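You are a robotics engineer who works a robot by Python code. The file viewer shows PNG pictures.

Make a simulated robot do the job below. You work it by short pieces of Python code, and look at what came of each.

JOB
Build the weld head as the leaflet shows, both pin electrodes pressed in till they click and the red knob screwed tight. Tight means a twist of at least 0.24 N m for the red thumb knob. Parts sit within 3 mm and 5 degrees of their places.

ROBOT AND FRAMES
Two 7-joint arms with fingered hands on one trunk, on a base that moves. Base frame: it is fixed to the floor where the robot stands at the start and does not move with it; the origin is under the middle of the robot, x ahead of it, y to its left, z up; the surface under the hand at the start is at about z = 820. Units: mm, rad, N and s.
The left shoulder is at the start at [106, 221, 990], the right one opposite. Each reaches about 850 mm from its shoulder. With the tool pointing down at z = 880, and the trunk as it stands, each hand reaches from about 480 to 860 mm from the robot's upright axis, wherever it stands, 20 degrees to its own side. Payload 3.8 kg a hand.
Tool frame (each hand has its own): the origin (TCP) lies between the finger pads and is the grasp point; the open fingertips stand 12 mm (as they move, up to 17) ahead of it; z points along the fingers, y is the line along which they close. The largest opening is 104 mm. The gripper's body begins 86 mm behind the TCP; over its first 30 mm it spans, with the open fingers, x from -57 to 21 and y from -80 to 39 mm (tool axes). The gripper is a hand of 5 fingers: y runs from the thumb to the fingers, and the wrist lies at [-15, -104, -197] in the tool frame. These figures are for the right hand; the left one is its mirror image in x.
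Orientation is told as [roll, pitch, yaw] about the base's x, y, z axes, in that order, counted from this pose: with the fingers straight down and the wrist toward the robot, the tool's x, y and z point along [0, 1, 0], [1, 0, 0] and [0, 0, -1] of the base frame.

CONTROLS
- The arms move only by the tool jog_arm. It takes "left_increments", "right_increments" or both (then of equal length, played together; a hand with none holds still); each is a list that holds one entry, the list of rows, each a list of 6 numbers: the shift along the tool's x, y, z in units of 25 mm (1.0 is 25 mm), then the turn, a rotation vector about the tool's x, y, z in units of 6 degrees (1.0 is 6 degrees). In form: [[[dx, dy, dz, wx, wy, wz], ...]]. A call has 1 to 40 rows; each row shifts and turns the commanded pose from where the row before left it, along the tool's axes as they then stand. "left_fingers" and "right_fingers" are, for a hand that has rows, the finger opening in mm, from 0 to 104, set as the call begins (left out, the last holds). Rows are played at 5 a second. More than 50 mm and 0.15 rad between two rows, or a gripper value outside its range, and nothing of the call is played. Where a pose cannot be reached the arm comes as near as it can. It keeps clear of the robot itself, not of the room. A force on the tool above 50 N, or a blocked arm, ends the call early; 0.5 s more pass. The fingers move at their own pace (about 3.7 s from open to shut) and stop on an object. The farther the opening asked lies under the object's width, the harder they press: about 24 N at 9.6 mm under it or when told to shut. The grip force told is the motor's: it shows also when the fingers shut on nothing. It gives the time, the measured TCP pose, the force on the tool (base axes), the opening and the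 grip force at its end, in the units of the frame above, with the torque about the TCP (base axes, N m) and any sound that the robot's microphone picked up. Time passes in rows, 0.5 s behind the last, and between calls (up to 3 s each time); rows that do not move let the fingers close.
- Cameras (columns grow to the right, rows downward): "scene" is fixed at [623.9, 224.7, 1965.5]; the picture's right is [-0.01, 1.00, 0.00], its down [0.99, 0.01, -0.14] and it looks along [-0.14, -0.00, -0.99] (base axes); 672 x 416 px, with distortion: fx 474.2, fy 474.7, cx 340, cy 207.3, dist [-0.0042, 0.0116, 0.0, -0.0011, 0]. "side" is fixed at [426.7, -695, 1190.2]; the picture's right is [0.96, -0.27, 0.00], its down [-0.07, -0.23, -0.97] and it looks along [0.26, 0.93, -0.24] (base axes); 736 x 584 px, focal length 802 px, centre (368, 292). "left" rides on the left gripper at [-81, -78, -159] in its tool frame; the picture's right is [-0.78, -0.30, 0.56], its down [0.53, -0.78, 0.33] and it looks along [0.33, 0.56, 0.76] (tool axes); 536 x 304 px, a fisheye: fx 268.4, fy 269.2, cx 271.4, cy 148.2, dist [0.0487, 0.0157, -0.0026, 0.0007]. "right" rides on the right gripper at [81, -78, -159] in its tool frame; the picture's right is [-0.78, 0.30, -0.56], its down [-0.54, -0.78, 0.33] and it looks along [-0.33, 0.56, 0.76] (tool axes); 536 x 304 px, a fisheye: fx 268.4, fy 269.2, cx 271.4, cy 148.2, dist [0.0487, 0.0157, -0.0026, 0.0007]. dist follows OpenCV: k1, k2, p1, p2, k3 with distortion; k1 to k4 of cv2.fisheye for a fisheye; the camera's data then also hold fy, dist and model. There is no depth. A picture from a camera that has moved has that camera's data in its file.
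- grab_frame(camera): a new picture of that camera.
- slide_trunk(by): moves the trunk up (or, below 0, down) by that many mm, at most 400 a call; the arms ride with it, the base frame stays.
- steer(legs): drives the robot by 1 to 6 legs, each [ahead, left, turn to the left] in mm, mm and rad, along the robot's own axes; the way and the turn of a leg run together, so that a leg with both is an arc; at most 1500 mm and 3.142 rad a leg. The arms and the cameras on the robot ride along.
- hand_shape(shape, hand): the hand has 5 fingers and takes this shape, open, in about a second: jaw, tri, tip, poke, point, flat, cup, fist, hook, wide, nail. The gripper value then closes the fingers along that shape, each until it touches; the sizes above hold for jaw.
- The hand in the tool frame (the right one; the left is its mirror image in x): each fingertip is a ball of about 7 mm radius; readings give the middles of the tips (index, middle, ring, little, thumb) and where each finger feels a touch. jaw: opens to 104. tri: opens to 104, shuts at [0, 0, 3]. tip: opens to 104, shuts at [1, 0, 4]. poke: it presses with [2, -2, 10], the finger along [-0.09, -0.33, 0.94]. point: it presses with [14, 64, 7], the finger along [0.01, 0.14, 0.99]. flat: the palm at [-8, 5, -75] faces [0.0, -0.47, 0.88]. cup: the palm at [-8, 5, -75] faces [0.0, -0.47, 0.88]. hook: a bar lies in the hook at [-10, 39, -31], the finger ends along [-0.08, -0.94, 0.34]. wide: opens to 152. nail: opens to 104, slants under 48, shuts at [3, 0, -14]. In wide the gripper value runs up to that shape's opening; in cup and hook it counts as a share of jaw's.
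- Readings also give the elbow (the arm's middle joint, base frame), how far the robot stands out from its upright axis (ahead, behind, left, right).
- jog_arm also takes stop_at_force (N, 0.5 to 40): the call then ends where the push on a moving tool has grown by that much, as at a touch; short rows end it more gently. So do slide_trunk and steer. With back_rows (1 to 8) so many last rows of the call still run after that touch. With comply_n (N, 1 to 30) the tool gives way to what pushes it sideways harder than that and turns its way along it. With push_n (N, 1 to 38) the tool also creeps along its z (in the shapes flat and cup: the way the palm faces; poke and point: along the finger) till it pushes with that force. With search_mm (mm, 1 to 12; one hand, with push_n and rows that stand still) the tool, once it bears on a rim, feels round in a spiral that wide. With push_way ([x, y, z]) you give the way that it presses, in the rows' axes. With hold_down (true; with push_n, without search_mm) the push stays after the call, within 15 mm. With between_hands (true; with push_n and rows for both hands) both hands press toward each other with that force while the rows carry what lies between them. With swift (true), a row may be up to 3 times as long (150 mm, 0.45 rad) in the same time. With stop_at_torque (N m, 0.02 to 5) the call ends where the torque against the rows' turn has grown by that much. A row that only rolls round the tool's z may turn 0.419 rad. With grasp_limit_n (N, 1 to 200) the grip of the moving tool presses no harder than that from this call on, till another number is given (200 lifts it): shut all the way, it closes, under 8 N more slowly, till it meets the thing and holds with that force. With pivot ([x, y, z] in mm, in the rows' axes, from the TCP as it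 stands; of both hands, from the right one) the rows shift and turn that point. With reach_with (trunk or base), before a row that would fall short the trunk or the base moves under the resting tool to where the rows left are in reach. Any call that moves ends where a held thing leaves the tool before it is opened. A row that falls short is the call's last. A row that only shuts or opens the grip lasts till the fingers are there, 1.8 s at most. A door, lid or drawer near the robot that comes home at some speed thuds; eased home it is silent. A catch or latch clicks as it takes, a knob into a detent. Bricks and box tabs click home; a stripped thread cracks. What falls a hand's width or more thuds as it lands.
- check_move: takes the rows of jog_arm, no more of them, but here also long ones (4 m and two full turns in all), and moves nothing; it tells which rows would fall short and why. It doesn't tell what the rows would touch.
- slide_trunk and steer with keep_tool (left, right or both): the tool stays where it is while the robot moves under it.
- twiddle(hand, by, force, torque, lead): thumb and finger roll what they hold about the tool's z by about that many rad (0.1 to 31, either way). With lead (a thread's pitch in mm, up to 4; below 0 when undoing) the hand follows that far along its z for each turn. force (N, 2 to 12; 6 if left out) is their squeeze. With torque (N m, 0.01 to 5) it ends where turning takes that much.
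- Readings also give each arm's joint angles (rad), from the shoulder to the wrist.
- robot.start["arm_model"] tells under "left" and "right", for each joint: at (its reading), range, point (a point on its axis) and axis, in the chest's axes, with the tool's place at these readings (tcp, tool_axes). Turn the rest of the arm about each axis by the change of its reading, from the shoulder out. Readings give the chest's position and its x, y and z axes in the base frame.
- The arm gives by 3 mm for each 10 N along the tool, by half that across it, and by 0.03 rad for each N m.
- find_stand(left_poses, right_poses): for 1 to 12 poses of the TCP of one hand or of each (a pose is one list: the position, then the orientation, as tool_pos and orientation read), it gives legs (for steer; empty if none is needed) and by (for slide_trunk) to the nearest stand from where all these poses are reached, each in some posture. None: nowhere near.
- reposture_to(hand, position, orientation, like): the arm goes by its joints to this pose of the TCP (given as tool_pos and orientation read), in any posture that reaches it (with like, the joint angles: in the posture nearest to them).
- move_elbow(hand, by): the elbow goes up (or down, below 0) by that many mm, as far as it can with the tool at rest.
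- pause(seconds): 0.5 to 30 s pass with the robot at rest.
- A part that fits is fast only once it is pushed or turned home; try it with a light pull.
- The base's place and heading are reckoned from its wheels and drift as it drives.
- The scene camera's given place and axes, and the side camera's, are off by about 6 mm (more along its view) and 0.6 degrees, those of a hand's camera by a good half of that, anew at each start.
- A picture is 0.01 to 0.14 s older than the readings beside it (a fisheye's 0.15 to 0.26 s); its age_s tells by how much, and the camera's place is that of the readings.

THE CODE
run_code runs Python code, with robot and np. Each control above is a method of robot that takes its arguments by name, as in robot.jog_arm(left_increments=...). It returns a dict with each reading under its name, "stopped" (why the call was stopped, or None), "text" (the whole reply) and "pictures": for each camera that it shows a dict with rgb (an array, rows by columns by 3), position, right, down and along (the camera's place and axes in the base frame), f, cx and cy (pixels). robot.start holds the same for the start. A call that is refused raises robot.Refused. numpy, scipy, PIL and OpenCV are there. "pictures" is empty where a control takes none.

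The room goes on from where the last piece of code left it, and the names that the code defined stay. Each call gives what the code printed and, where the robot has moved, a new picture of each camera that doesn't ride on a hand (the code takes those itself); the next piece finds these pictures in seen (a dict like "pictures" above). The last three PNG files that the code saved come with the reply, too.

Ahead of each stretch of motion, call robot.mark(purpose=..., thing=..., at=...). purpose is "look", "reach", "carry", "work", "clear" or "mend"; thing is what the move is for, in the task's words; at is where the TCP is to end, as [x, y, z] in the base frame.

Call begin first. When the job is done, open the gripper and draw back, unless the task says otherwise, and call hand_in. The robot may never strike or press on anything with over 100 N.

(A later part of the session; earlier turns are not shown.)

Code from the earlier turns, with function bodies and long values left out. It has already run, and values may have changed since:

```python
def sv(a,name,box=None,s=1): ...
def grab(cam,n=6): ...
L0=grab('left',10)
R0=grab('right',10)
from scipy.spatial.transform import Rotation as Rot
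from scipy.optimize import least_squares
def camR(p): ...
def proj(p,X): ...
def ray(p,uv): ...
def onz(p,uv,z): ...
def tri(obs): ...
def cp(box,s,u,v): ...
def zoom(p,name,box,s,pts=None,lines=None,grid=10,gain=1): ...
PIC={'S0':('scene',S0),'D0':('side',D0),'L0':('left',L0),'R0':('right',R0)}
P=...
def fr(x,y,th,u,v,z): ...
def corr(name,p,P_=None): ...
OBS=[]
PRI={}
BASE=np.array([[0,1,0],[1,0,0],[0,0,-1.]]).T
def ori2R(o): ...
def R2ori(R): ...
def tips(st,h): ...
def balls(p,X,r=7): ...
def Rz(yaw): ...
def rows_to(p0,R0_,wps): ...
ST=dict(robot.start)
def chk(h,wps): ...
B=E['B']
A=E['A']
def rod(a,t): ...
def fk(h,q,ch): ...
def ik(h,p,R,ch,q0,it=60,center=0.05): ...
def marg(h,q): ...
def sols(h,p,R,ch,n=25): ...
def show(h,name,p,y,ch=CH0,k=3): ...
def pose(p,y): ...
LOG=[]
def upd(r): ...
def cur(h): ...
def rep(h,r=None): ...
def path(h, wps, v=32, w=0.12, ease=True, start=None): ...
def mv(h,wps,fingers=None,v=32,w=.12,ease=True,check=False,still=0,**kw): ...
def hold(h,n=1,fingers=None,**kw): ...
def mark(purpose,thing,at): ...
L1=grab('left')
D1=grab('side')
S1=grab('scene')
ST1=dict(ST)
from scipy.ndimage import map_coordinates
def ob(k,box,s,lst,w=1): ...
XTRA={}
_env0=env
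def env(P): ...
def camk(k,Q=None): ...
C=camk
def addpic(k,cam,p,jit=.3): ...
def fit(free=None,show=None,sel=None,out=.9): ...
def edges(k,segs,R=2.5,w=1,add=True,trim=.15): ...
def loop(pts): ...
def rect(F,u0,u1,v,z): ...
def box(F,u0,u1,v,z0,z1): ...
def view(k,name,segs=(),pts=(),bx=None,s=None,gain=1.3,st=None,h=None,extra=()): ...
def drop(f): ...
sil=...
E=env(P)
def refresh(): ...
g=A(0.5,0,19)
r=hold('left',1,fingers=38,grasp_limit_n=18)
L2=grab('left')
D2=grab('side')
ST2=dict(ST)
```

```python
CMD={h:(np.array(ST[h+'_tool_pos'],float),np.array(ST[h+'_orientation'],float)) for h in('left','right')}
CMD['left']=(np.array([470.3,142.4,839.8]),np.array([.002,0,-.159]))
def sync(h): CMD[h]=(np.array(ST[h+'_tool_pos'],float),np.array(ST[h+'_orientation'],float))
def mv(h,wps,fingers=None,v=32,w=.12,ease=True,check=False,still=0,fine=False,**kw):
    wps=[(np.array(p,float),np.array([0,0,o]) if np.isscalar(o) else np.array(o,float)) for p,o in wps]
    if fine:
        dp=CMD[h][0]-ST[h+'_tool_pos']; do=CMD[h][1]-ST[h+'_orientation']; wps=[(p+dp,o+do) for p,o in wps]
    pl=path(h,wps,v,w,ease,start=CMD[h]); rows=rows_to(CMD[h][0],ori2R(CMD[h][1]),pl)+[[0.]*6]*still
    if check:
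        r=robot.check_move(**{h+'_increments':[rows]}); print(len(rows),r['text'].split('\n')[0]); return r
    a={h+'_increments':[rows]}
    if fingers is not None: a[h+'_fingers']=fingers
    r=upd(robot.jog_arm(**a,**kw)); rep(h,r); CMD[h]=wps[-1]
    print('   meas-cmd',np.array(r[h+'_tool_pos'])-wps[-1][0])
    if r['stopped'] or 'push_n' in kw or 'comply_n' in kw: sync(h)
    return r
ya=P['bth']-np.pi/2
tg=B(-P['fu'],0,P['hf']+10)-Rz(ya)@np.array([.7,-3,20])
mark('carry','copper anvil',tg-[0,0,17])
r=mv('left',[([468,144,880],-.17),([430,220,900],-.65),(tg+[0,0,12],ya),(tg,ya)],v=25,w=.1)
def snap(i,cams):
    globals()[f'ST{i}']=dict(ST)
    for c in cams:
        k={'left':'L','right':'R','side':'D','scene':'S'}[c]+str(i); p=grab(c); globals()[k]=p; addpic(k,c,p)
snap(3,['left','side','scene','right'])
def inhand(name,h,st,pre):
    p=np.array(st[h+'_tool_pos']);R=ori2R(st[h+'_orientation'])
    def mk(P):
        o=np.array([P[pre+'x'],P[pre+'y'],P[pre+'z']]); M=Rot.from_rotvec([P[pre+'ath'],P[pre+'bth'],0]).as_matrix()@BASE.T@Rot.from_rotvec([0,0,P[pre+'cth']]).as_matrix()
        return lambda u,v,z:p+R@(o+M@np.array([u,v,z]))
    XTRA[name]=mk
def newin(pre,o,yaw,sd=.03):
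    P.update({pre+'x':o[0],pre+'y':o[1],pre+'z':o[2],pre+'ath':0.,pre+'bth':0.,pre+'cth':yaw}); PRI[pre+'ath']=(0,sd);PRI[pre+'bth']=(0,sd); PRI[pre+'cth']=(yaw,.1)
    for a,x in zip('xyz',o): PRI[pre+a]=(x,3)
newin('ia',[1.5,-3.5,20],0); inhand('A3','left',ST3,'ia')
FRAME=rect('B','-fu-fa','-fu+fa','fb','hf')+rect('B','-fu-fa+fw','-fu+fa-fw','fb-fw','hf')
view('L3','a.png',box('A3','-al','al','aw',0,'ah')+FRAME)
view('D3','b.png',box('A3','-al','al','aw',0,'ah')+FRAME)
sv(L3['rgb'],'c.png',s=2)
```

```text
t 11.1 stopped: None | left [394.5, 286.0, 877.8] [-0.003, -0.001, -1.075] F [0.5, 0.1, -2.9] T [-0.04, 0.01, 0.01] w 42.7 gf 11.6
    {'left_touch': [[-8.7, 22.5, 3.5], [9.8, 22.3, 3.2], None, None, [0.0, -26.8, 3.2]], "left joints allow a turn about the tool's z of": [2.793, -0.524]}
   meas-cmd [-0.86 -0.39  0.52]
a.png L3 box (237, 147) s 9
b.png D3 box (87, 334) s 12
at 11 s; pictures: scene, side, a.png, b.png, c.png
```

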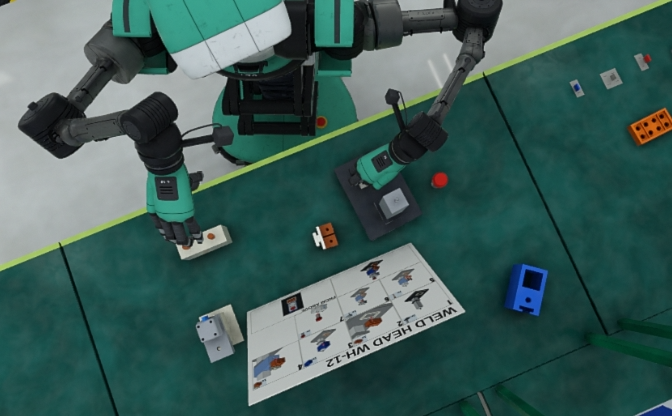

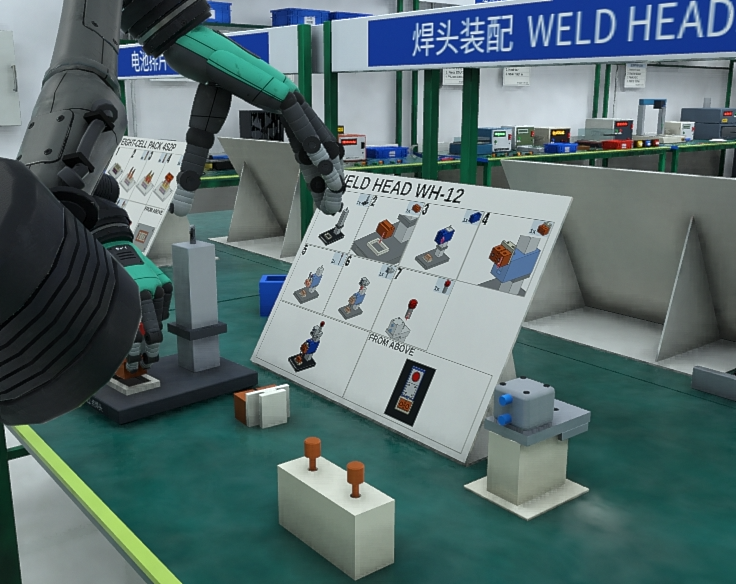

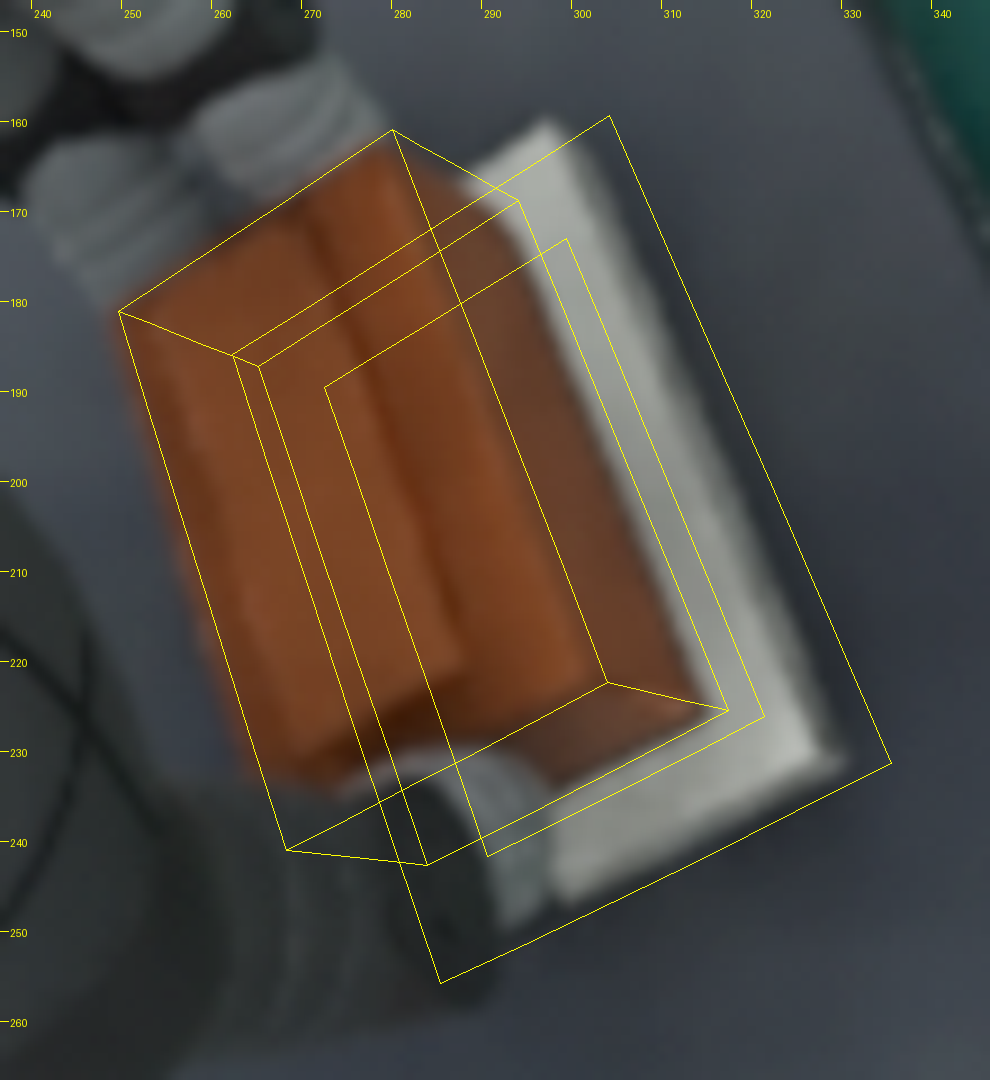

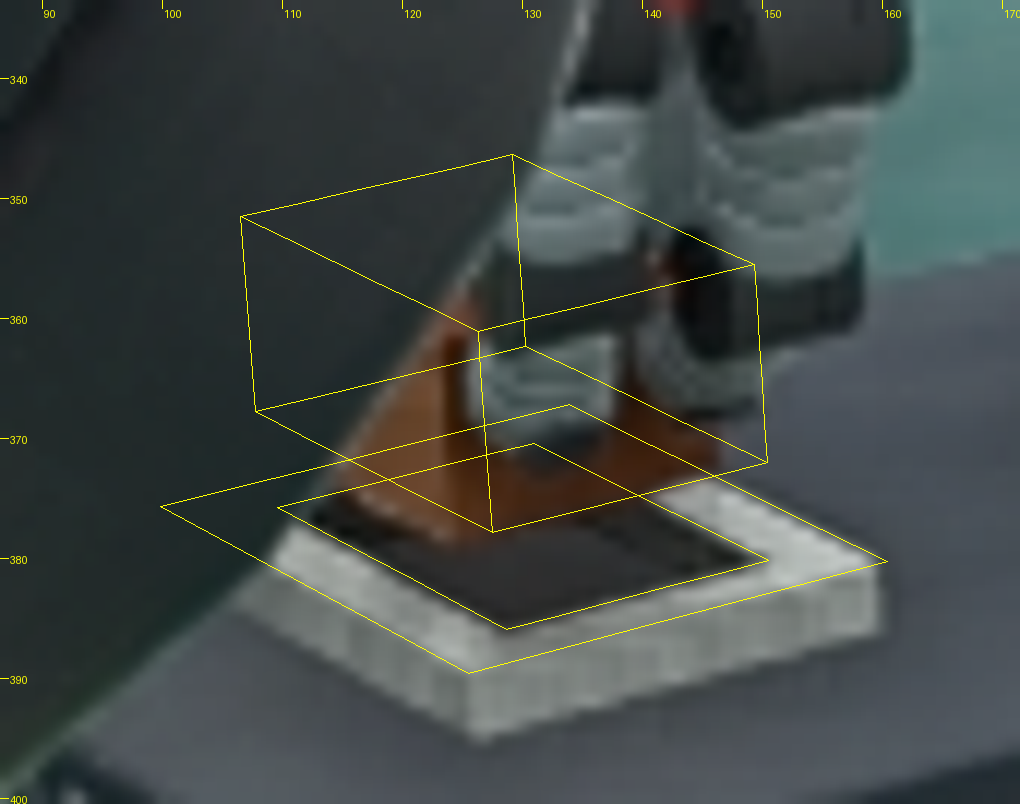

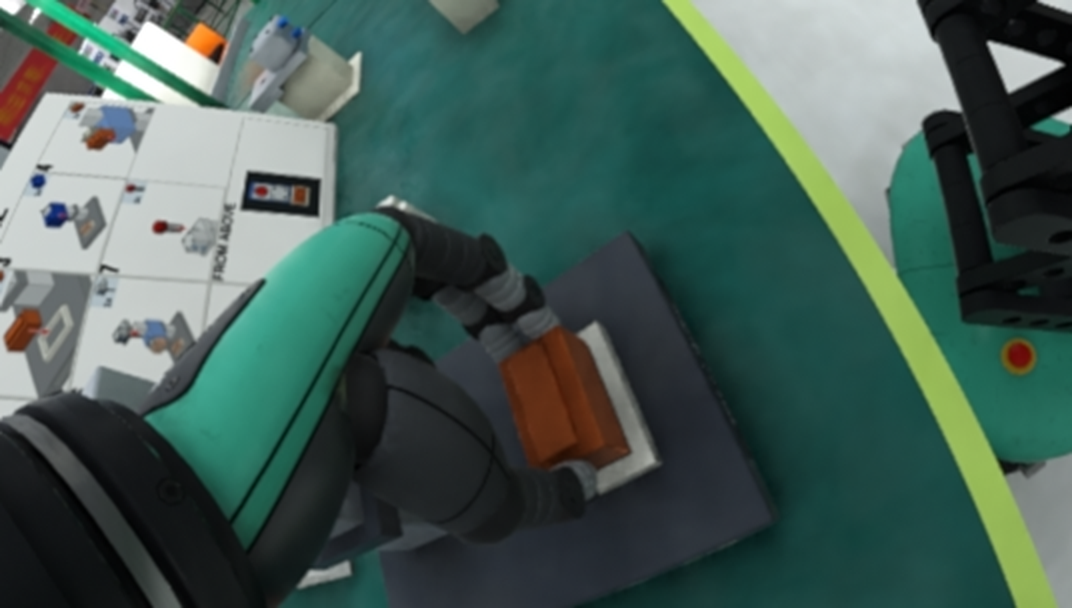

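```python
def inhand(name,h,st,pre,k=None):
    p=np.array(st[h+'_tool_pos']);R=ori2R(st[h+'_orientation'])
    def mk(P):
        j=np.array([P[f'{k}_{i}'] for i in range(3)]) if k else 0
        o=np.array([P[pre+'x'],P[pre+'y'],P[pre+'z']]); M=Rot.from_rotvec([P[pre+'ath'],P[pre+'bth'],0]).as_matrix()@BASE.T@Rot.from_rotvec([0,0,P[pre+'cth']]).as_matrix()
        return lambda u,v,z:p+j+R@(o+M@np.array([u,v,z]))
    XTRA[name]=mk
inhand('A3','left',ST3,'ia','L3')
print(ori2R(ST['left_orientation']).T@(L3['position']-np.array(ST['left_tool_pos'])))
ob('L3',(237,147),9,[('B(-fu-fa,-fb,hf)',550,117),('B(-fu-fa,fb,hf)',817,754),('B(-fu-fa,fb,hb)',850,764),('A3(al,aw,ah)',103,318),('A3(al,-aw,ah)',378,140),('A3(-al,-aw,ah)',590,680),('A3(-al,-aw,0)',706,710),('A3(al,-aw,0)',500,218)])
ob('L3',(0,0),2,[('B(-pf,-pw,hb)',628,231),('B(-pf,pw,hb)',776,518)],.3)
ob('D3',(87,334),12,[('A3(al,-aw,0)',458,545),('A3(al,aw,0)',723,472),('A3(al,-aw,ah)',443,340)])
view('R3','c.png',box('A3','-al','al','aw',0,'ah')+FRAME)
fit(show=['a','z','hf','hb','left','L','b','f','ia','side'])
refresh(); A3=env(P)['A3']
def toB(X): 
    d=X-B(0,0,0); c,s=np.cos(P['bth']),np.sin(P['bth']); return np.array([c*d[0]+s*d[1],-s*d[0]+c*d[1],d[2]])
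print(toB(A3(0,0,0)),toB(A3(25,0,0)),toB(A3(0,15,0)))
view('L3','a.png',box('A3','-al','al','aw',0,'ah')+FRAME+rect('B','-pf','pb','pw','hb'),bx=(230,100,400,290))
view('D3','b.png',box('A3','-al','al','aw',0,'ah')+FRAME,st=ST3,h='left')
```

```text
[ -80.99  -78.41 -157.64]
c.png R3 box (-99, 142) s 12
rms 0.28 {'D3': 0.26, 'L1': 0.27, 'S0': 0.22, 'D0': 0.34, 'L3': 0.26, 'R0': 0.28, 'L0': 0.25}
zt=819.3±1.2, bx=484.4±0.5, by=330.8±0.5, bth=0.490±0.002, hb=20.9±0.3, fu=98.8±0.2, fa=23.1±0.2, fb=33.3±0.2, fw=8.6±0.2, hf=28.2±0.4, ax=469.6±0.5, ay=137.8±0.6, ath=-0.161±0.009, al=25.3±0.1, aw=15.2±0.1, ah=21.4±0.2, side0=-0.8±1.8, side1=0.4±1.3, side2=-7.2±1.9, side3=-0.8±0.8, side4=-1.3±1.6, side5=2.3±1.0, left0=1.8±0.8, left1=-2.3±0.8, left2=-4.1±1.1, left3=-7.0±2.0, left4=-2.3±1.3, left5=-1.1±1.3, hb0=3.6±0.4, L1_0=0.2±0.3, L1_1=0.0±0.3, L1_2=0.3±0.3, L2_0=0.0±0.3, L2_1=0.0±0.3, L2_2=-0.0±0.3, L3_0=-0.3±0.3, L3_1=0.0±0.3, L3_2=-0.1±0.3, iax=-1.3±0.5, iay=-0.6±0.6, iaz=20.5±1.2, iaath=0.015±0.010, iabth=0.017±0.008, iacth=0.011±0.006
out D0 B(-cw,-cw,hb) [0.57 1.06]
out D0 B(-pf,-pw,hb) [-0.38 -1.19]
out D0 B(pb,-pw,hb) [-0.24 -0.91]
out L1 H(-hcf,-hcw,hch) [-1.03  0.83]
[-102.1     3.45   37.88] [-101.68  -21.54   37.52] [-87.11   3.7   38.08]
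a.png L3 box (230, 100) s 5
b.png D3 box (88, 333) s 12
at 11 s; pictures: c.png, a.png, b.png
```

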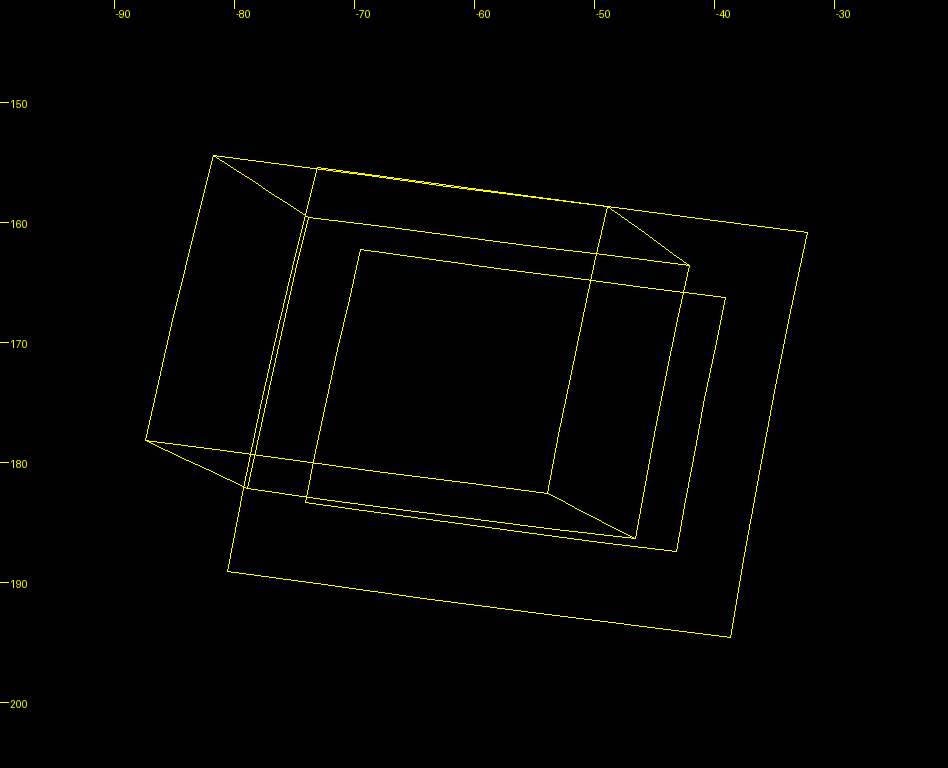

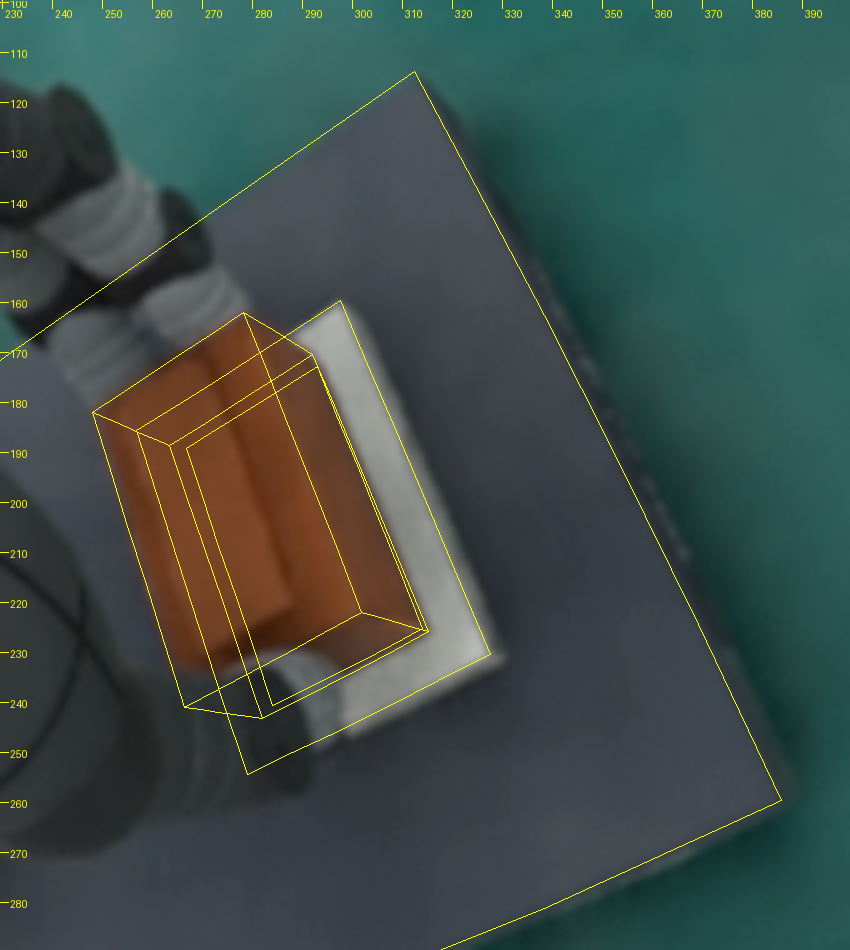

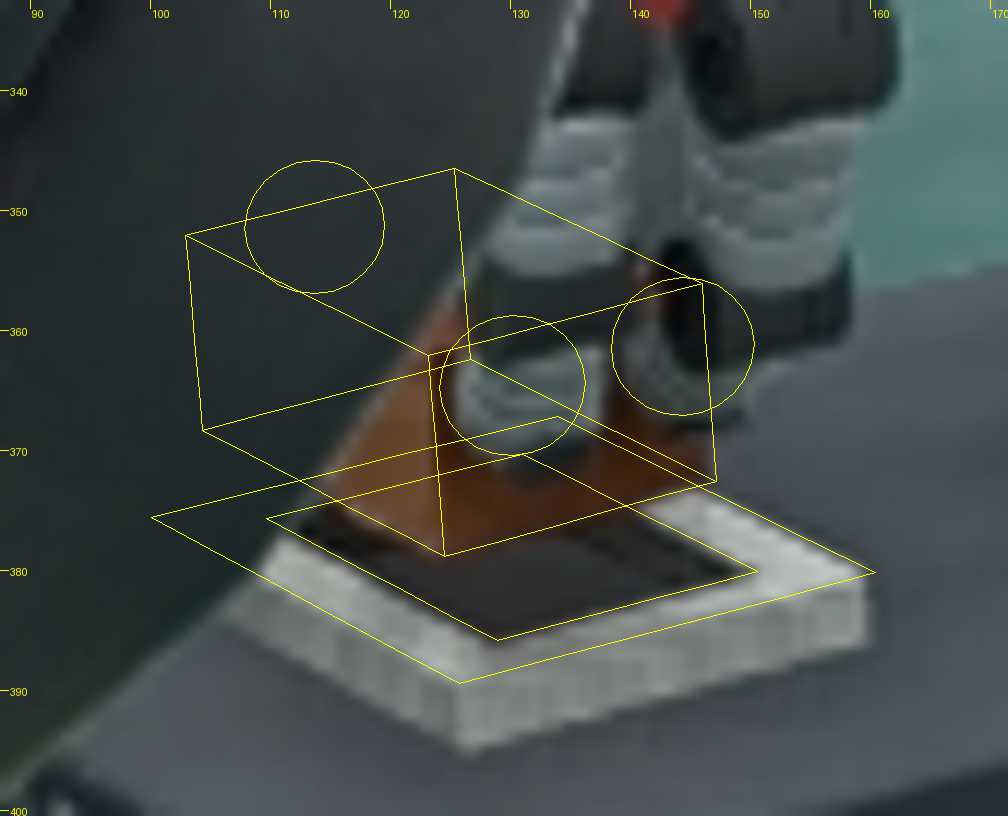

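```python
for k,st in [('L0',robot.start),('L1',ST1),('L2',ST2),('L3',ST3)]:
    p=PIC[k][1];R=ori2R(st['left_orientation']); print(k,R.T@(p['position']-st['left_tool_pos']),Rot.from_matrix((camR(p)@R).T@(camR(L0)@ori2R(robot.start['left_orientation']))).as_rotvec()*1000)
def dB(u,v,z=0): return B(u,v,z)-B(0,0,0)
p0,o0=CMD['left']; o1=o0+[0,0,-.015]
mark('carry','copper anvil',p0+dB(3.3,-3.45,-17))
r=mv('left',[(p0+dB(3.3,-3.45,-5),o1),(p0+dB(3.3,-3.45,-20),o1)],v=3,stop_at_force=5)
snap(4,['left','side'])
inhand('A4','left',ST4,'ia','L4')
view('L4','a.png',box('A4','-al','al','aw',0,'ah')+FRAME)
view('D4','b.png',FRAME,bx=(90,340,170,410))
```

```text
L0 [ -82.58  -77.36 -159.08] [0. 0. 0.]
L1 [ -82.91  -77.42 -158.61] [-3.1   0.18 -0.  ]
L2 [ -81.62  -78.93 -157.43] [ 0.42 -2.22 -0.18]
L3 [ -80.99  -78.41 -157.64] [-4.18  1.47  1.47]
t 13.1 stopped: stopped in row 8 (left hand): the force on the tool changed by as much as was asked; the commanded pose now lies on the row's line, as far along as the tool got | left [398.7, 284.1, 866.4] [-0.002, -0.004, -1.086] F [-0.6, 0.8, -3.0] T [0.0, 0.02, 0.03] w 43.5 gf 13.4
    {'left_touch': [[-8.5, 22.7, 3.4], [7.4, 22.9, 4.3], None, None, [0.3, -27.6, 3.7]], "left joints allow a turn about the tool's z of": [2.793, -0.524], 'stopped in row 8 (left hand)': "the force on the tool changed by as much as was asked; the commanded pose now lies on the row's line, as far along as the tool got"}
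   meas-cmd [-1.19 -0.79  9.12]
a.png L4 box (234, 144) s 8
b.png D4 box (90, 340) s 12
at 13 s; pictures: scene, side, a.png, b.png
```

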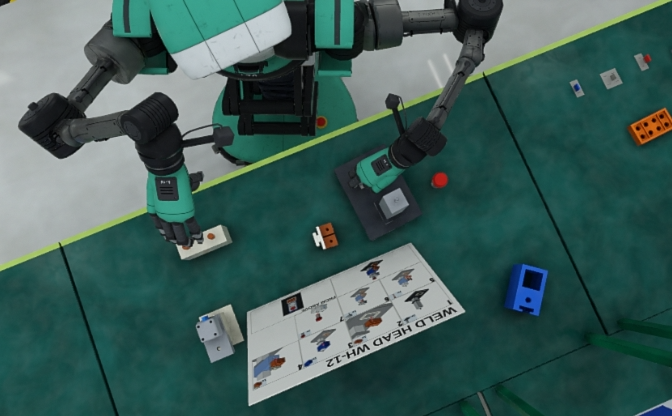

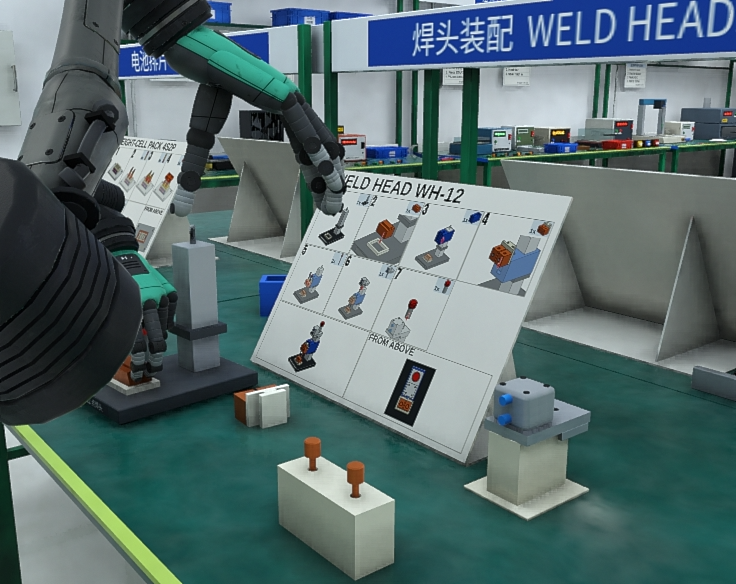

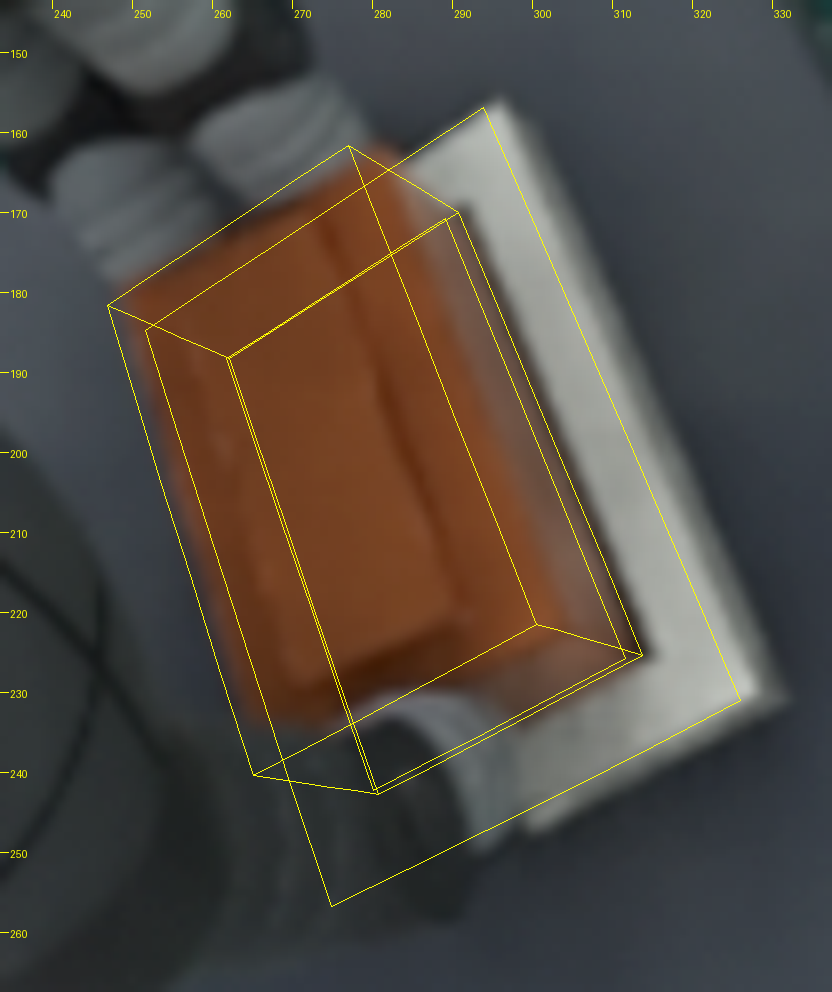

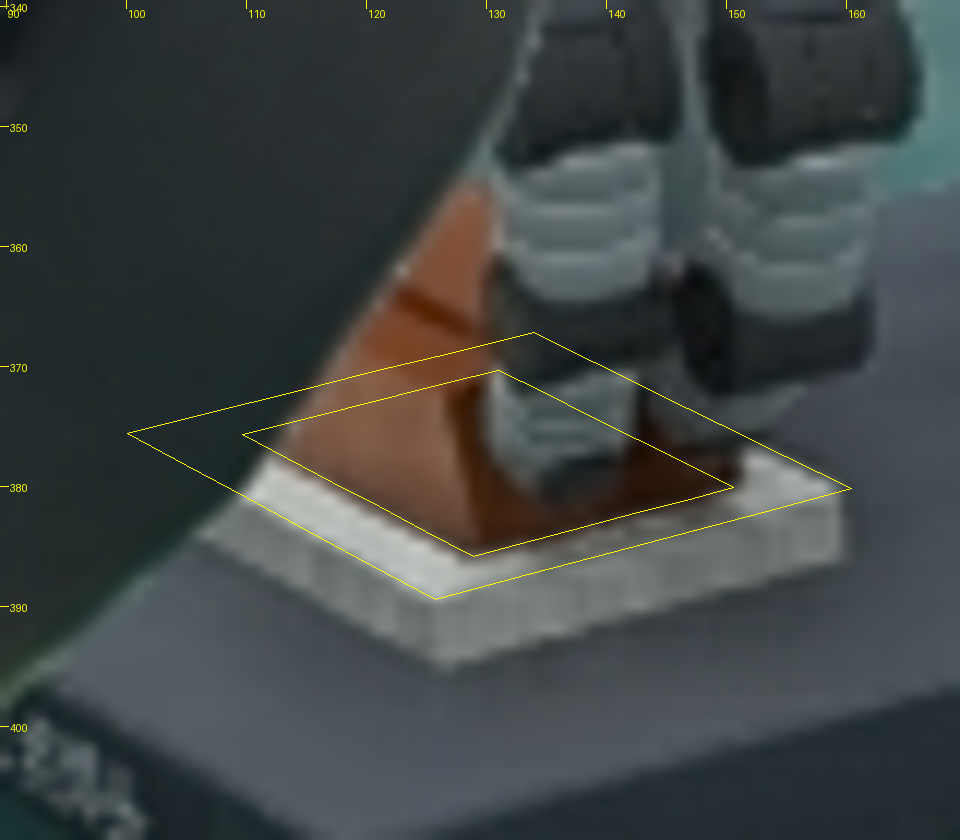

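```python
HE={}
Ls=[(L0,robot.start),(L1,ST1),(L2,ST2),(L3,ST3),(L4,ST4)]
M=Rot.from_matrix([camR(p)@ori2R(st['left_orientation']) for p,st in Ls]).mean().as_matrix()
HE['left']=(np.array([-81.3,-78,-158.7]),M)
HE['right']=(np.array([81.3,-78,-158.7]),np.diag([-1,1,1.])@M@np.diag([-1,1,1.]))
print(HE['right'][1].round(4),(camR(R0)@ori2R(robot.start['right_orientation'])).round(4))
def repose(p,h,st):
    R=ori2R(st[h+'_orientation']); p['position']=np.array(st[h+'_tool_pos'])+R@HE[h][0]; p['right'],p['down'],p['along']=HE[h][1]@R.T
for p,st in Ls: repose(p,'left',st)
repose(R0,'right',robot.start); repose(R3,'right',ST3)
def snap(i,cams,n=6):
    globals()[f'ST{i}']=dict(ST)
    for c in cams:
        k={'left':'L','right':'R','side':'D','scene':'S'}[c]+str(i); p=grab(c,n)
        if c in HE: repose(p,c,ST)
        globals()[k]=p; addpic(k,c,p)
newin('ib',[0,-1,20],0,sd=.3); inhand('A4','left',ST4,'ib','L4')
drop(lambda o:'fw' in o[2])
ob('L4',(234,144),8,[('B(-fu-fa,-fb,hf)',501,95),('B(-fu-fa,fb,hf)',759,692),('B(-fu-fa,fb,hb)',793,700),('B(-fu-fa+fw,-fb+fw,hf)',470,200),('B(-fu-fa+fw,fb-fw,hf)',659,659),('A4(al,aw,ah)',116,295),('A4(al,-aw,ah)',388,140),('A4(-al,-aw,ah)',578,635)])
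ob('D4',(90,340),12,[('A4(al,aw,0)',748,472),('A4(al,-aw,ah)',443,392)])
ob('D4',(90,340),12,[('A4(al,-aw,2)',482,545)],.5)
fit(show=['a','z','hf','hb','left','b','f','ia','ib','L'])
refresh(); A4=env(P)['A4']
print(toB(A4(0,0,0)),toB(A4(25,0,0)),toB(A4(0,15,0)),toB(A4(0,-15,0)),toB(A4(0,0,17)))
view('L4','a.png',box('A4','-al','al','aw',0,'ah')+FRAME)
view('D4','b.png',box('A4','-al','al','aw',0,'ah')+FRAME)
```

```text
[[-0.78  0.3  -0.56]
 [-0.53 -0.78  0.33]
 [-0.33  0.56  0.76]] [[-0.78  0.3  -0.55]
 [-0.53 -0.78  0.33]
 [-0.33  0.55  0.76]]
rms 0.29 {'D3': 0.29, 'D4': 0.38, 'L1': 0.28, 'S0': 0.22, 'D0': 0.34, 'L3': 0.28, 'L4': 0.32, 'R0': 0.28, 'L0': 0.25}
zt=819.8±1.1, bx=482.0±0.4, by=331.3±0.5, bth=0.489±0.002, hb=20.9±0.3, fu=98.7±0.3, fa=23.1±0.2, fb=33.3±0.1, fw=7.6±0.2, hf=28.3±0.3, ax=467.1±0.5, ay=138.8±0.5, ath=-0.161±0.009, al=25.3±0.1, aw=15.2±0.1, ah=21.3±0.2, left0=2.7±0.8, left1=-1.9±0.8, left2=-5.1±1.0, left3=-4.2±2.0, left4=-2.9±1.3, left5=-2.3±1.3, hb0=3.7±0.4, L1_0=0.3±0.3, L1_1=-0.1±0.3, L1_2=0.4±0.3, L2_0=-0.0±0.3, L2_1=0.0±0.3, L2_2=0.0±0.3, L3_0=-0.6±0.2, L3_1=-0.3±0.2, L3_2=-0.1±0.3, iax=-2.6±0.5, iay=-2.4±0.6, iaz=19.7±1.1, iaath=0.022±0.010, iabth=0.014±0.008, iacth=0.011±0.006, L4_0=0.4±0.2, L4_1=0.5±0.2, L4_2=-0.0±0.3, ibx=-2.0±0.5, iby=-2.4±0.7, ibz=19.2±1.2, ibath=-0.012±0.018, ibbth=0.136±0.013, ibcth=-0.005±0.007
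out D0 B(-cw,-cw,hb) [0.62 1.07]
out D0 B(-pf,-pw,hb) [-0.39 -1.17]
out D0 B(pb,-pw,hb) [-0.25 -0.92]
out L1 H(-hcf,-hcw,hch) [-1.04  0.81]
[-97.22   0.09  27.33] [-97.47 -24.9   27.71] [-82.36  -0.02  29.35] [-112.09    0.21   25.32] [-99.5    0.37  44.18]
a.png L4 box (236, 143) s 8
b.png D4 box (88, 341) s 12
at 13 s; pictures: a.png, b.png
```

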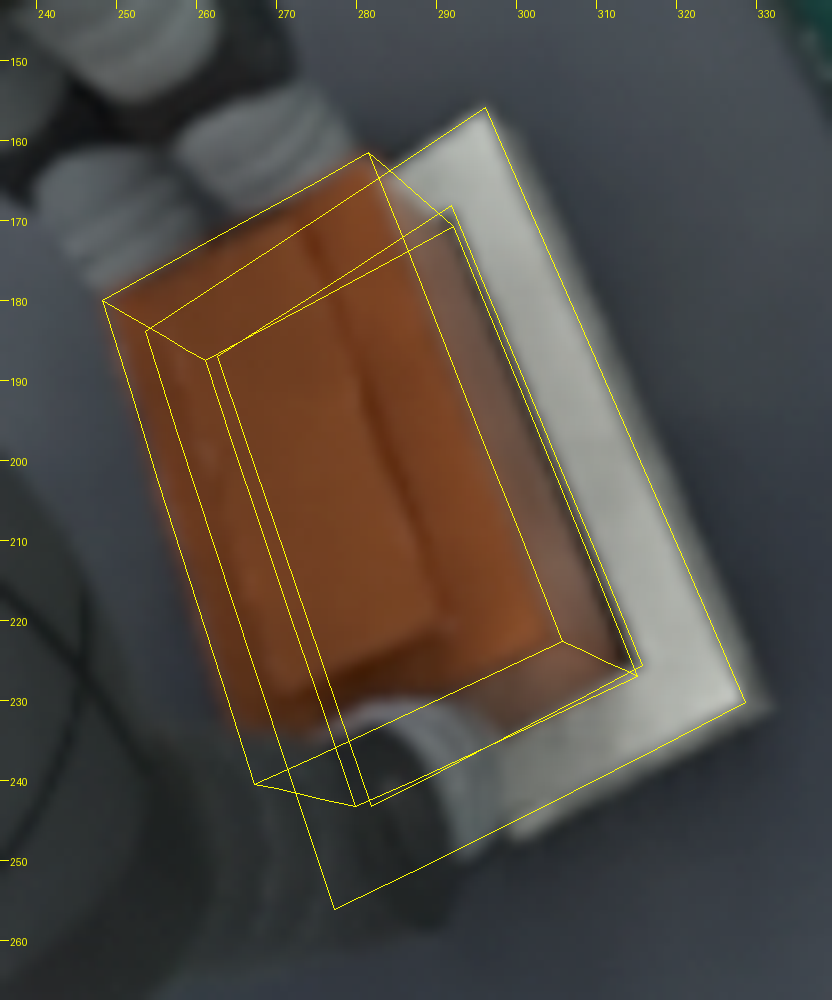

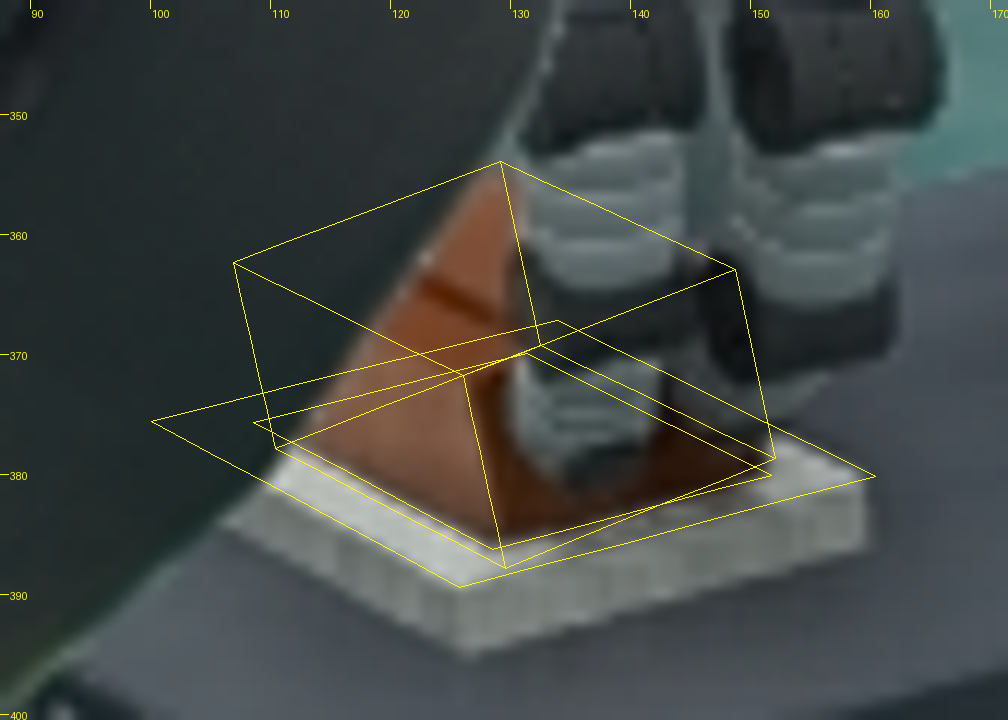

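```python
for k in PRI:
    if k[0] in 'LR' and '_' in k: PRI[k]=(0,.7)
def addpic(k,cam,p,jit=.7):
    PIC[k]=(cam,p)
    if cam in('left','right') and jit:
        for i in range(3): P[f'{k}_{i}']=0.; PRI[f'{k}_{i}']=(0,jit)
def frame_of(F):
    o=F(0,0,0); return o,np.array([F(1,0,0)-o,F(0,1,0)-o,F(0,0,1)-o]).T
def goal(h,F,pos,yaw,base=None):
    # commanded pose which takes the held frame F to pos, level, with heading yaw
    o,Ro=frame_of(F); dR=Rot.from_rotvec([0,0,yaw]).as_matrix()@Ro.T
    pm=np.array(ST[h+'_tool_pos']); pc,oc=base or CMD[h]
    return pos+dR@(pm-o)+(pc-pm), R2ori(dR@ori2R(oc))
g,o=goal('left',A4,B(-98.6,0,27.5),P['bth']-np.pi/2); print(g,o)
mark('carry','copper anvil',g-[0,0,7])
r=mv('left',[(g,o)],v=2,w=.05)
r=mv('left',[(g-[0,0,9],o)],v=1.5,stop_at_force=6)
snap(5,['left','side'])
inhand('A5','left',ST5,'ib','L5')
view('L5','a.png',box('A5','-al','al','aw',0,'ah')+FRAME)
view('D5','b.png',box('B','-fu-aw','-fu+aw','al','hb','hb+ah'),bx=(90,340,170,410))
```

```text
[399.94 284.34 866.15] [-0.14  0.01 -1.08]
t 14.3 stopped: None | left [399.1, 285.5, 867.5] [-0.132, 0.013, -1.086] F [1.4, 0.0, -1.0] T [-0.02, -0.03, 0.03] w 43.6 gf 14.2
    {'left_touch': [[-9.0, 22.7, 4.2], [7.7, 22.7, 2.8], None, None, [-0.3, -27.1, 2.4]], "left joints allow a turn about the tool's z of": [2.618, -0.873]}
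   meas-cmd [-0.84  1.16  1.35]
t 16.0 stopped: stopped in row 6 (left hand): the force on the tool changed by as much as was asked; the commanded pose now lies on the row's line, as far along as the tool got | left [398.4, 285.2, 863.3] [-0.139, 0.013, -1.086] F [-1.3, 0.2, -1.1] T [0.0, -0.04, -0.02] w 43.6 gf 14.1
    {'left_touch': [[-8.4, 22.7, 4.7], [8.6, 22.8, 4.7], None, None, [-0.7, -26.4, 2.5]], "left joints allow a turn about the tool's z of": [2.618, -0.873], 'stopped in row 6 (left hand)': "the force on the tool changed by as much as was asked; the commanded pose now lies on the row's line, as far along as the tool got"}
   meas-cmd [-1.54  0.86  6.15]
a.png L5 box (234, 144) s 8
b.png D5 box (90, 340) s 12
at 16 s; pictures: scene, side, a.png, b.png
```

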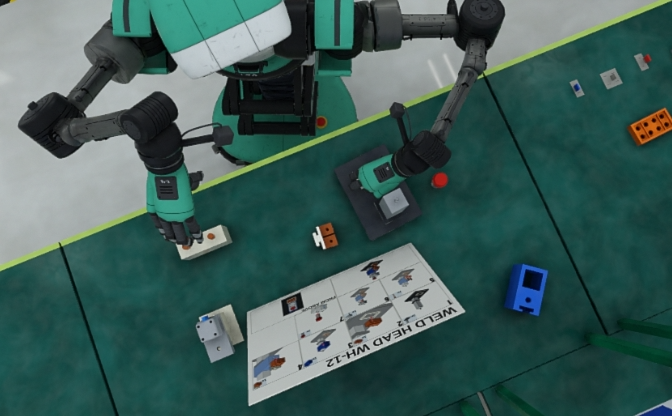

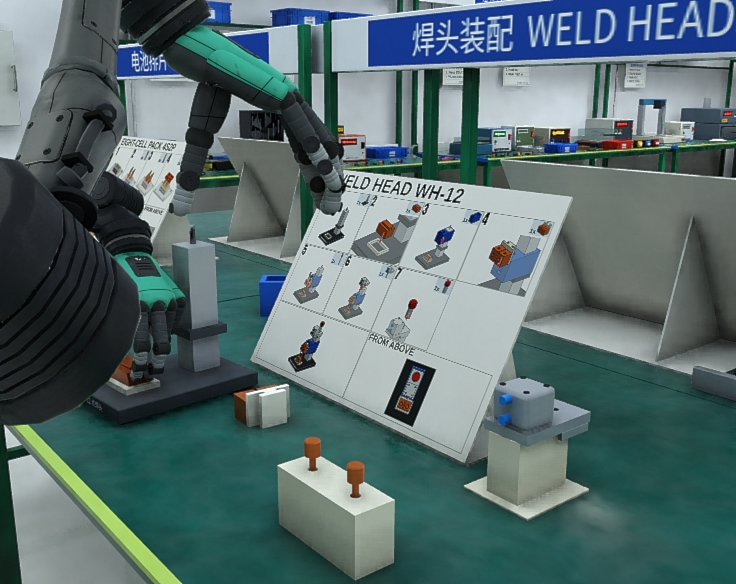

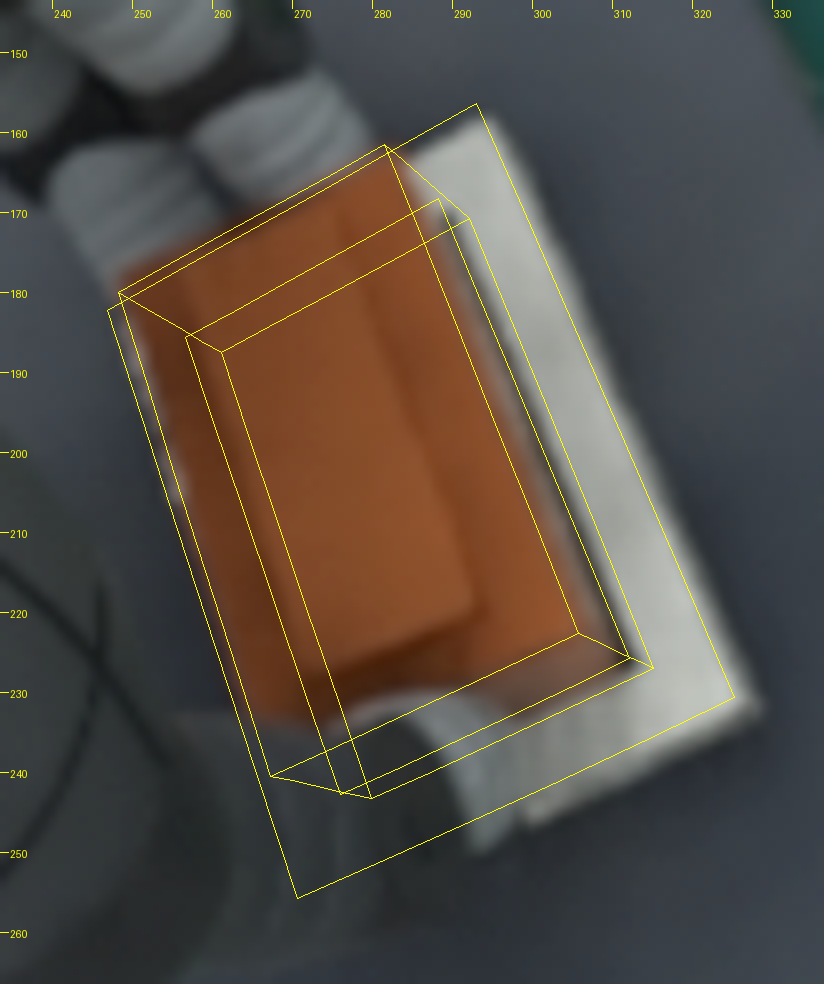

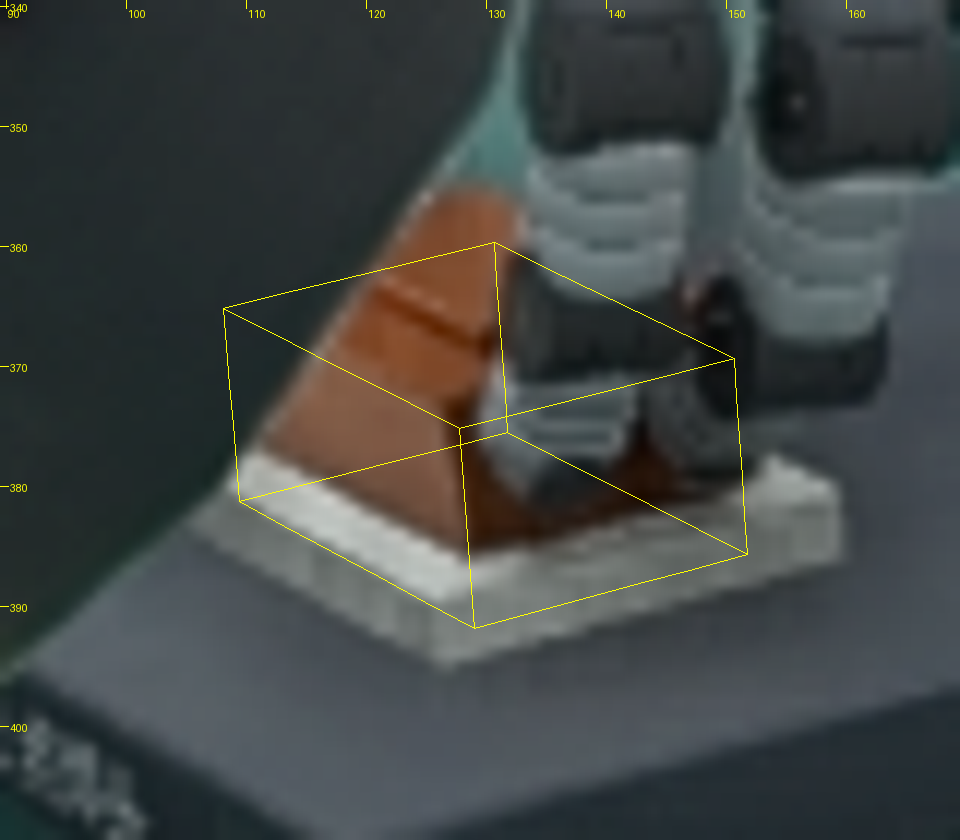

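```python
newin('ic',[0,-1,20],0,sd=.4); inhand('A5','left',ST5,'ic','L5')
ob('L5',(234,144),8,[('B(-fu-fa,-fb,hf)',490,114),('B(-fu-fa,fb,hf)',748,698),('B(-fu-fa+fw,-fb+fw,hf)',454,208),('B(-fu-fa+fw,fb-fw,hf)',640,660),('A5(al,aw,ah)',113,275),('A5(al,-aw,ah)',400,137),('A5(-al,-aw,ah)',597,632)])
ob('D5',(90,340),12,[('A5(al,-aw,ah)',437,405)])
fit(show=['a','z','hf','hb','left','b','f','ia','ib','ic','L'])
refresh(); A5=env(P)['A5']
print(toB(A5(0,0,0)),toB(A5(25,0,0)),toB(A5(0,15,0)),toB(A5(0,-15,0)),toB(A5(0,0,17)))
view('L5','a.png',box('A5','-al','al','aw',0,'ah')+FRAME)
view('D5','b.png',box('A5','-al','al','aw',0,'ah')+FRAME)
zoom(L5,'c.png',(260,150,340,255),10)
for r in LOG[-3:]: print(r['text'][:700])
```

```text
rms 0.28 {'D3': 0.31, 'D4': 0.37, 'D5': 0.18, 'L1': 0.27, 'S0': 0.22, 'D0': 0.34, 'L3': 0.29, 'L4': 0.28, 'R0': 0.27, 'L5': 0.25, 'L0': 0.25}
zt=819.8±1.1, bx=482.2±0.6, by=332.5±0.6, bth=0.492±0.002, hb=20.8±0.3, fu=98.6±0.3, fa=23.1±0.2, fb=33.2±0.1, fw=7.7±0.1, hf=28.1±0.3, ax=467.7±0.7, ay=139.8±0.8, ath=-0.157±0.009, al=25.3±0.1, aw=15.3±0.1, ah=21.2±0.2, left0=2.1±0.8, left1=-1.1±0.9, left2=-4.6±1.0, left3=-3.8±2.0, left4=-1.9±1.5, left5=-0.3±1.6, hb0=3.6±0.4, L1_0=0.6±0.5, L1_1=-0.5±0.5, L1_2=1.3±0.5, L2_0=-0.0±0.7, L2_1=0.0±0.7, L2_2=0.0±0.7, L3_0=-1.3±0.4, L3_1=-0.2±0.4, L3_2=-0.2±0.5, iax=-1.4±0.6, iay=-2.7±0.7, iaz=19.8±1.1, iaath=0.023±0.010, iabth=0.013±0.008, iacth=0.014±0.006, L4_0=0.1±0.4, L4_1=0.7±0.4, L4_2=-0.8±0.5, ibx=-1.2±0.6, iby=-3.2±0.8, ibz=18.5±1.2, ibath=-0.002±0.018, ibbth=0.134±0.013, ibcth=-0.001±0.007, L5_0=0.4±0.4, L5_1=-0.0±0.4, L5_2=0.8±0.6, icx=0.9±0.7, icy=-0.9±1.2, icz=19.7±1.4, icath=-0.065±0.031, icbth=0.258±0.026, iccth=-0.013±0.009
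out D0 B(-cw,-cw,hb) [0.57 1.09]
out D0 B(-pf,-pw,hb) [-0.4  -1.19]
out D0 B(pb,-pw,hb) [-0.23 -0.91]
out L1 H(-hcf,-hcw,hch) [-0.97  0.82]
[-97.65  -1.26  24.78] [-98.11 -26.23  26.04] [-82.75  -1.45  26.56] [-112.54   -1.08   23.  ] [-99.65  -0.38  41.64]
a.png L5 box (235, 145) s 8
b.png D5 box (88, 344) s 12
time_s: 13.1
left_tool_pos: [398.7, 284.1, 866.4]
left_orientation: [-0.002, -0.004, -1.086]
left_wrist_force: [-0.6, 0.8, -3.0]
left_wrist_torque: [0.0, 0.02, 0.03]
left_grip_width: 43.5
left_gripper_force: 13.4
left_shape: tri
left_fingertips: [[-8.9, 27.1, 3.5], [8.0, 27.8, 3.7], [24.4, -3.3, -66.4], [36.7, -6.1, -70.1], [-0.2, -31.8, 3.5]]
left_touch: [[-8.5, 22.7, 3.4], [7.4, 22.9, 4.3], -, -, [0.3, -27.6, 3.7]]
left_joint angles: [2.084, 1.799, -1.468, 2.285, 2.08, -1.255, -0.604]
left_elbow: [68.3, 513.6, 986.5]
right_tool_pos: [512.8, -40.1, 1103.6]
right_orientation: [0.0, 0.001, 0.002]
right_wrist_force: [-0.2, 0.3, -0.8]
right_wrist_torque: [0.0, -0.03, -0.01]
right_grip_width: 10
time_s: 14.3
left_tool_pos: [399.1, 285.5, 867.5]
left_orientation: [-0.132, 0.013, -1.086]
left_wrist_force: [1.4, 0.0, -1.0]
left_wrist_torque: [-0.02, -0.03, 0.03]
left_grip_width: 43.6
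left_gripper_force: 14.2
left_shape: tri
left_fingertips: [[-8.9, 27.1, 3.5], [8.4, 26.9, 2.9], [24.4, -3.3, -66.4], [36.7, -6.1, -70.1], [-0.2, -31.8, 3.5]]
left_touch: [[-9.0, 22.7, 4.2], [7.7, 22.7, 2.8], -, -, [-0.3, -27.1, 2.4]]
left_joint angles: [2.061, 1.731, -1.471, 2.192, 2.15, -1.319, -0.579]
left_elbow: [86.2, 514.9, 991.6]
right_tool_pos: [512.5, -40.2, 1103.6]
right_orientation: [0.0, 0.001, 0.002]
right_wrist_force: [-0.9, -0.6, -0.5]
right_wrist_torque: [-0.02, 0.01, 0.02]
right_grip_width:
time_s: 16.0
left_tool_pos: [398.4, 285.2, 863.3]
left_orientation: [-0.139, 0.013, -1.086]
left_wrist_force: [-1.3, 0.2, -1.1]
left_wrist_torque: [0.0, -0.04, -0.02]
left_grip_width: 43.6
left_gripper_force: 14.1
left_shape: tri
left_fingertips: [[-8.9, 27.1, 3.5], [8.9, 29.2, 4.1], [24.4, -3.3, -66.4], [36.7, -6.1, -70.1], [-0.2, -31.8, 3.5]]
left_touch: [[-8.4, 22.7, 4.7], [8.6, 22.8, 4.7], -, -, [-0.7, -26.4, 2.5]]
left_joint angles: [2.054, 1.73, -1.471, 2.19, 2.152, -1.319, -0.581]
left_elbow: [90.1, 513.1, 991.5]
right_tool_pos: [512.2, -40.4, 1103.9]
right_orientation: [0.0, 0.001, 0.002]
right_wrist_force: [-0.3, 0.6, 0.3]
right_wrist_torque: [0.02, 0.0, 0.01]
right_grip_width: 103.
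at 16 s; pictures: a.png, b.png, c.png
```

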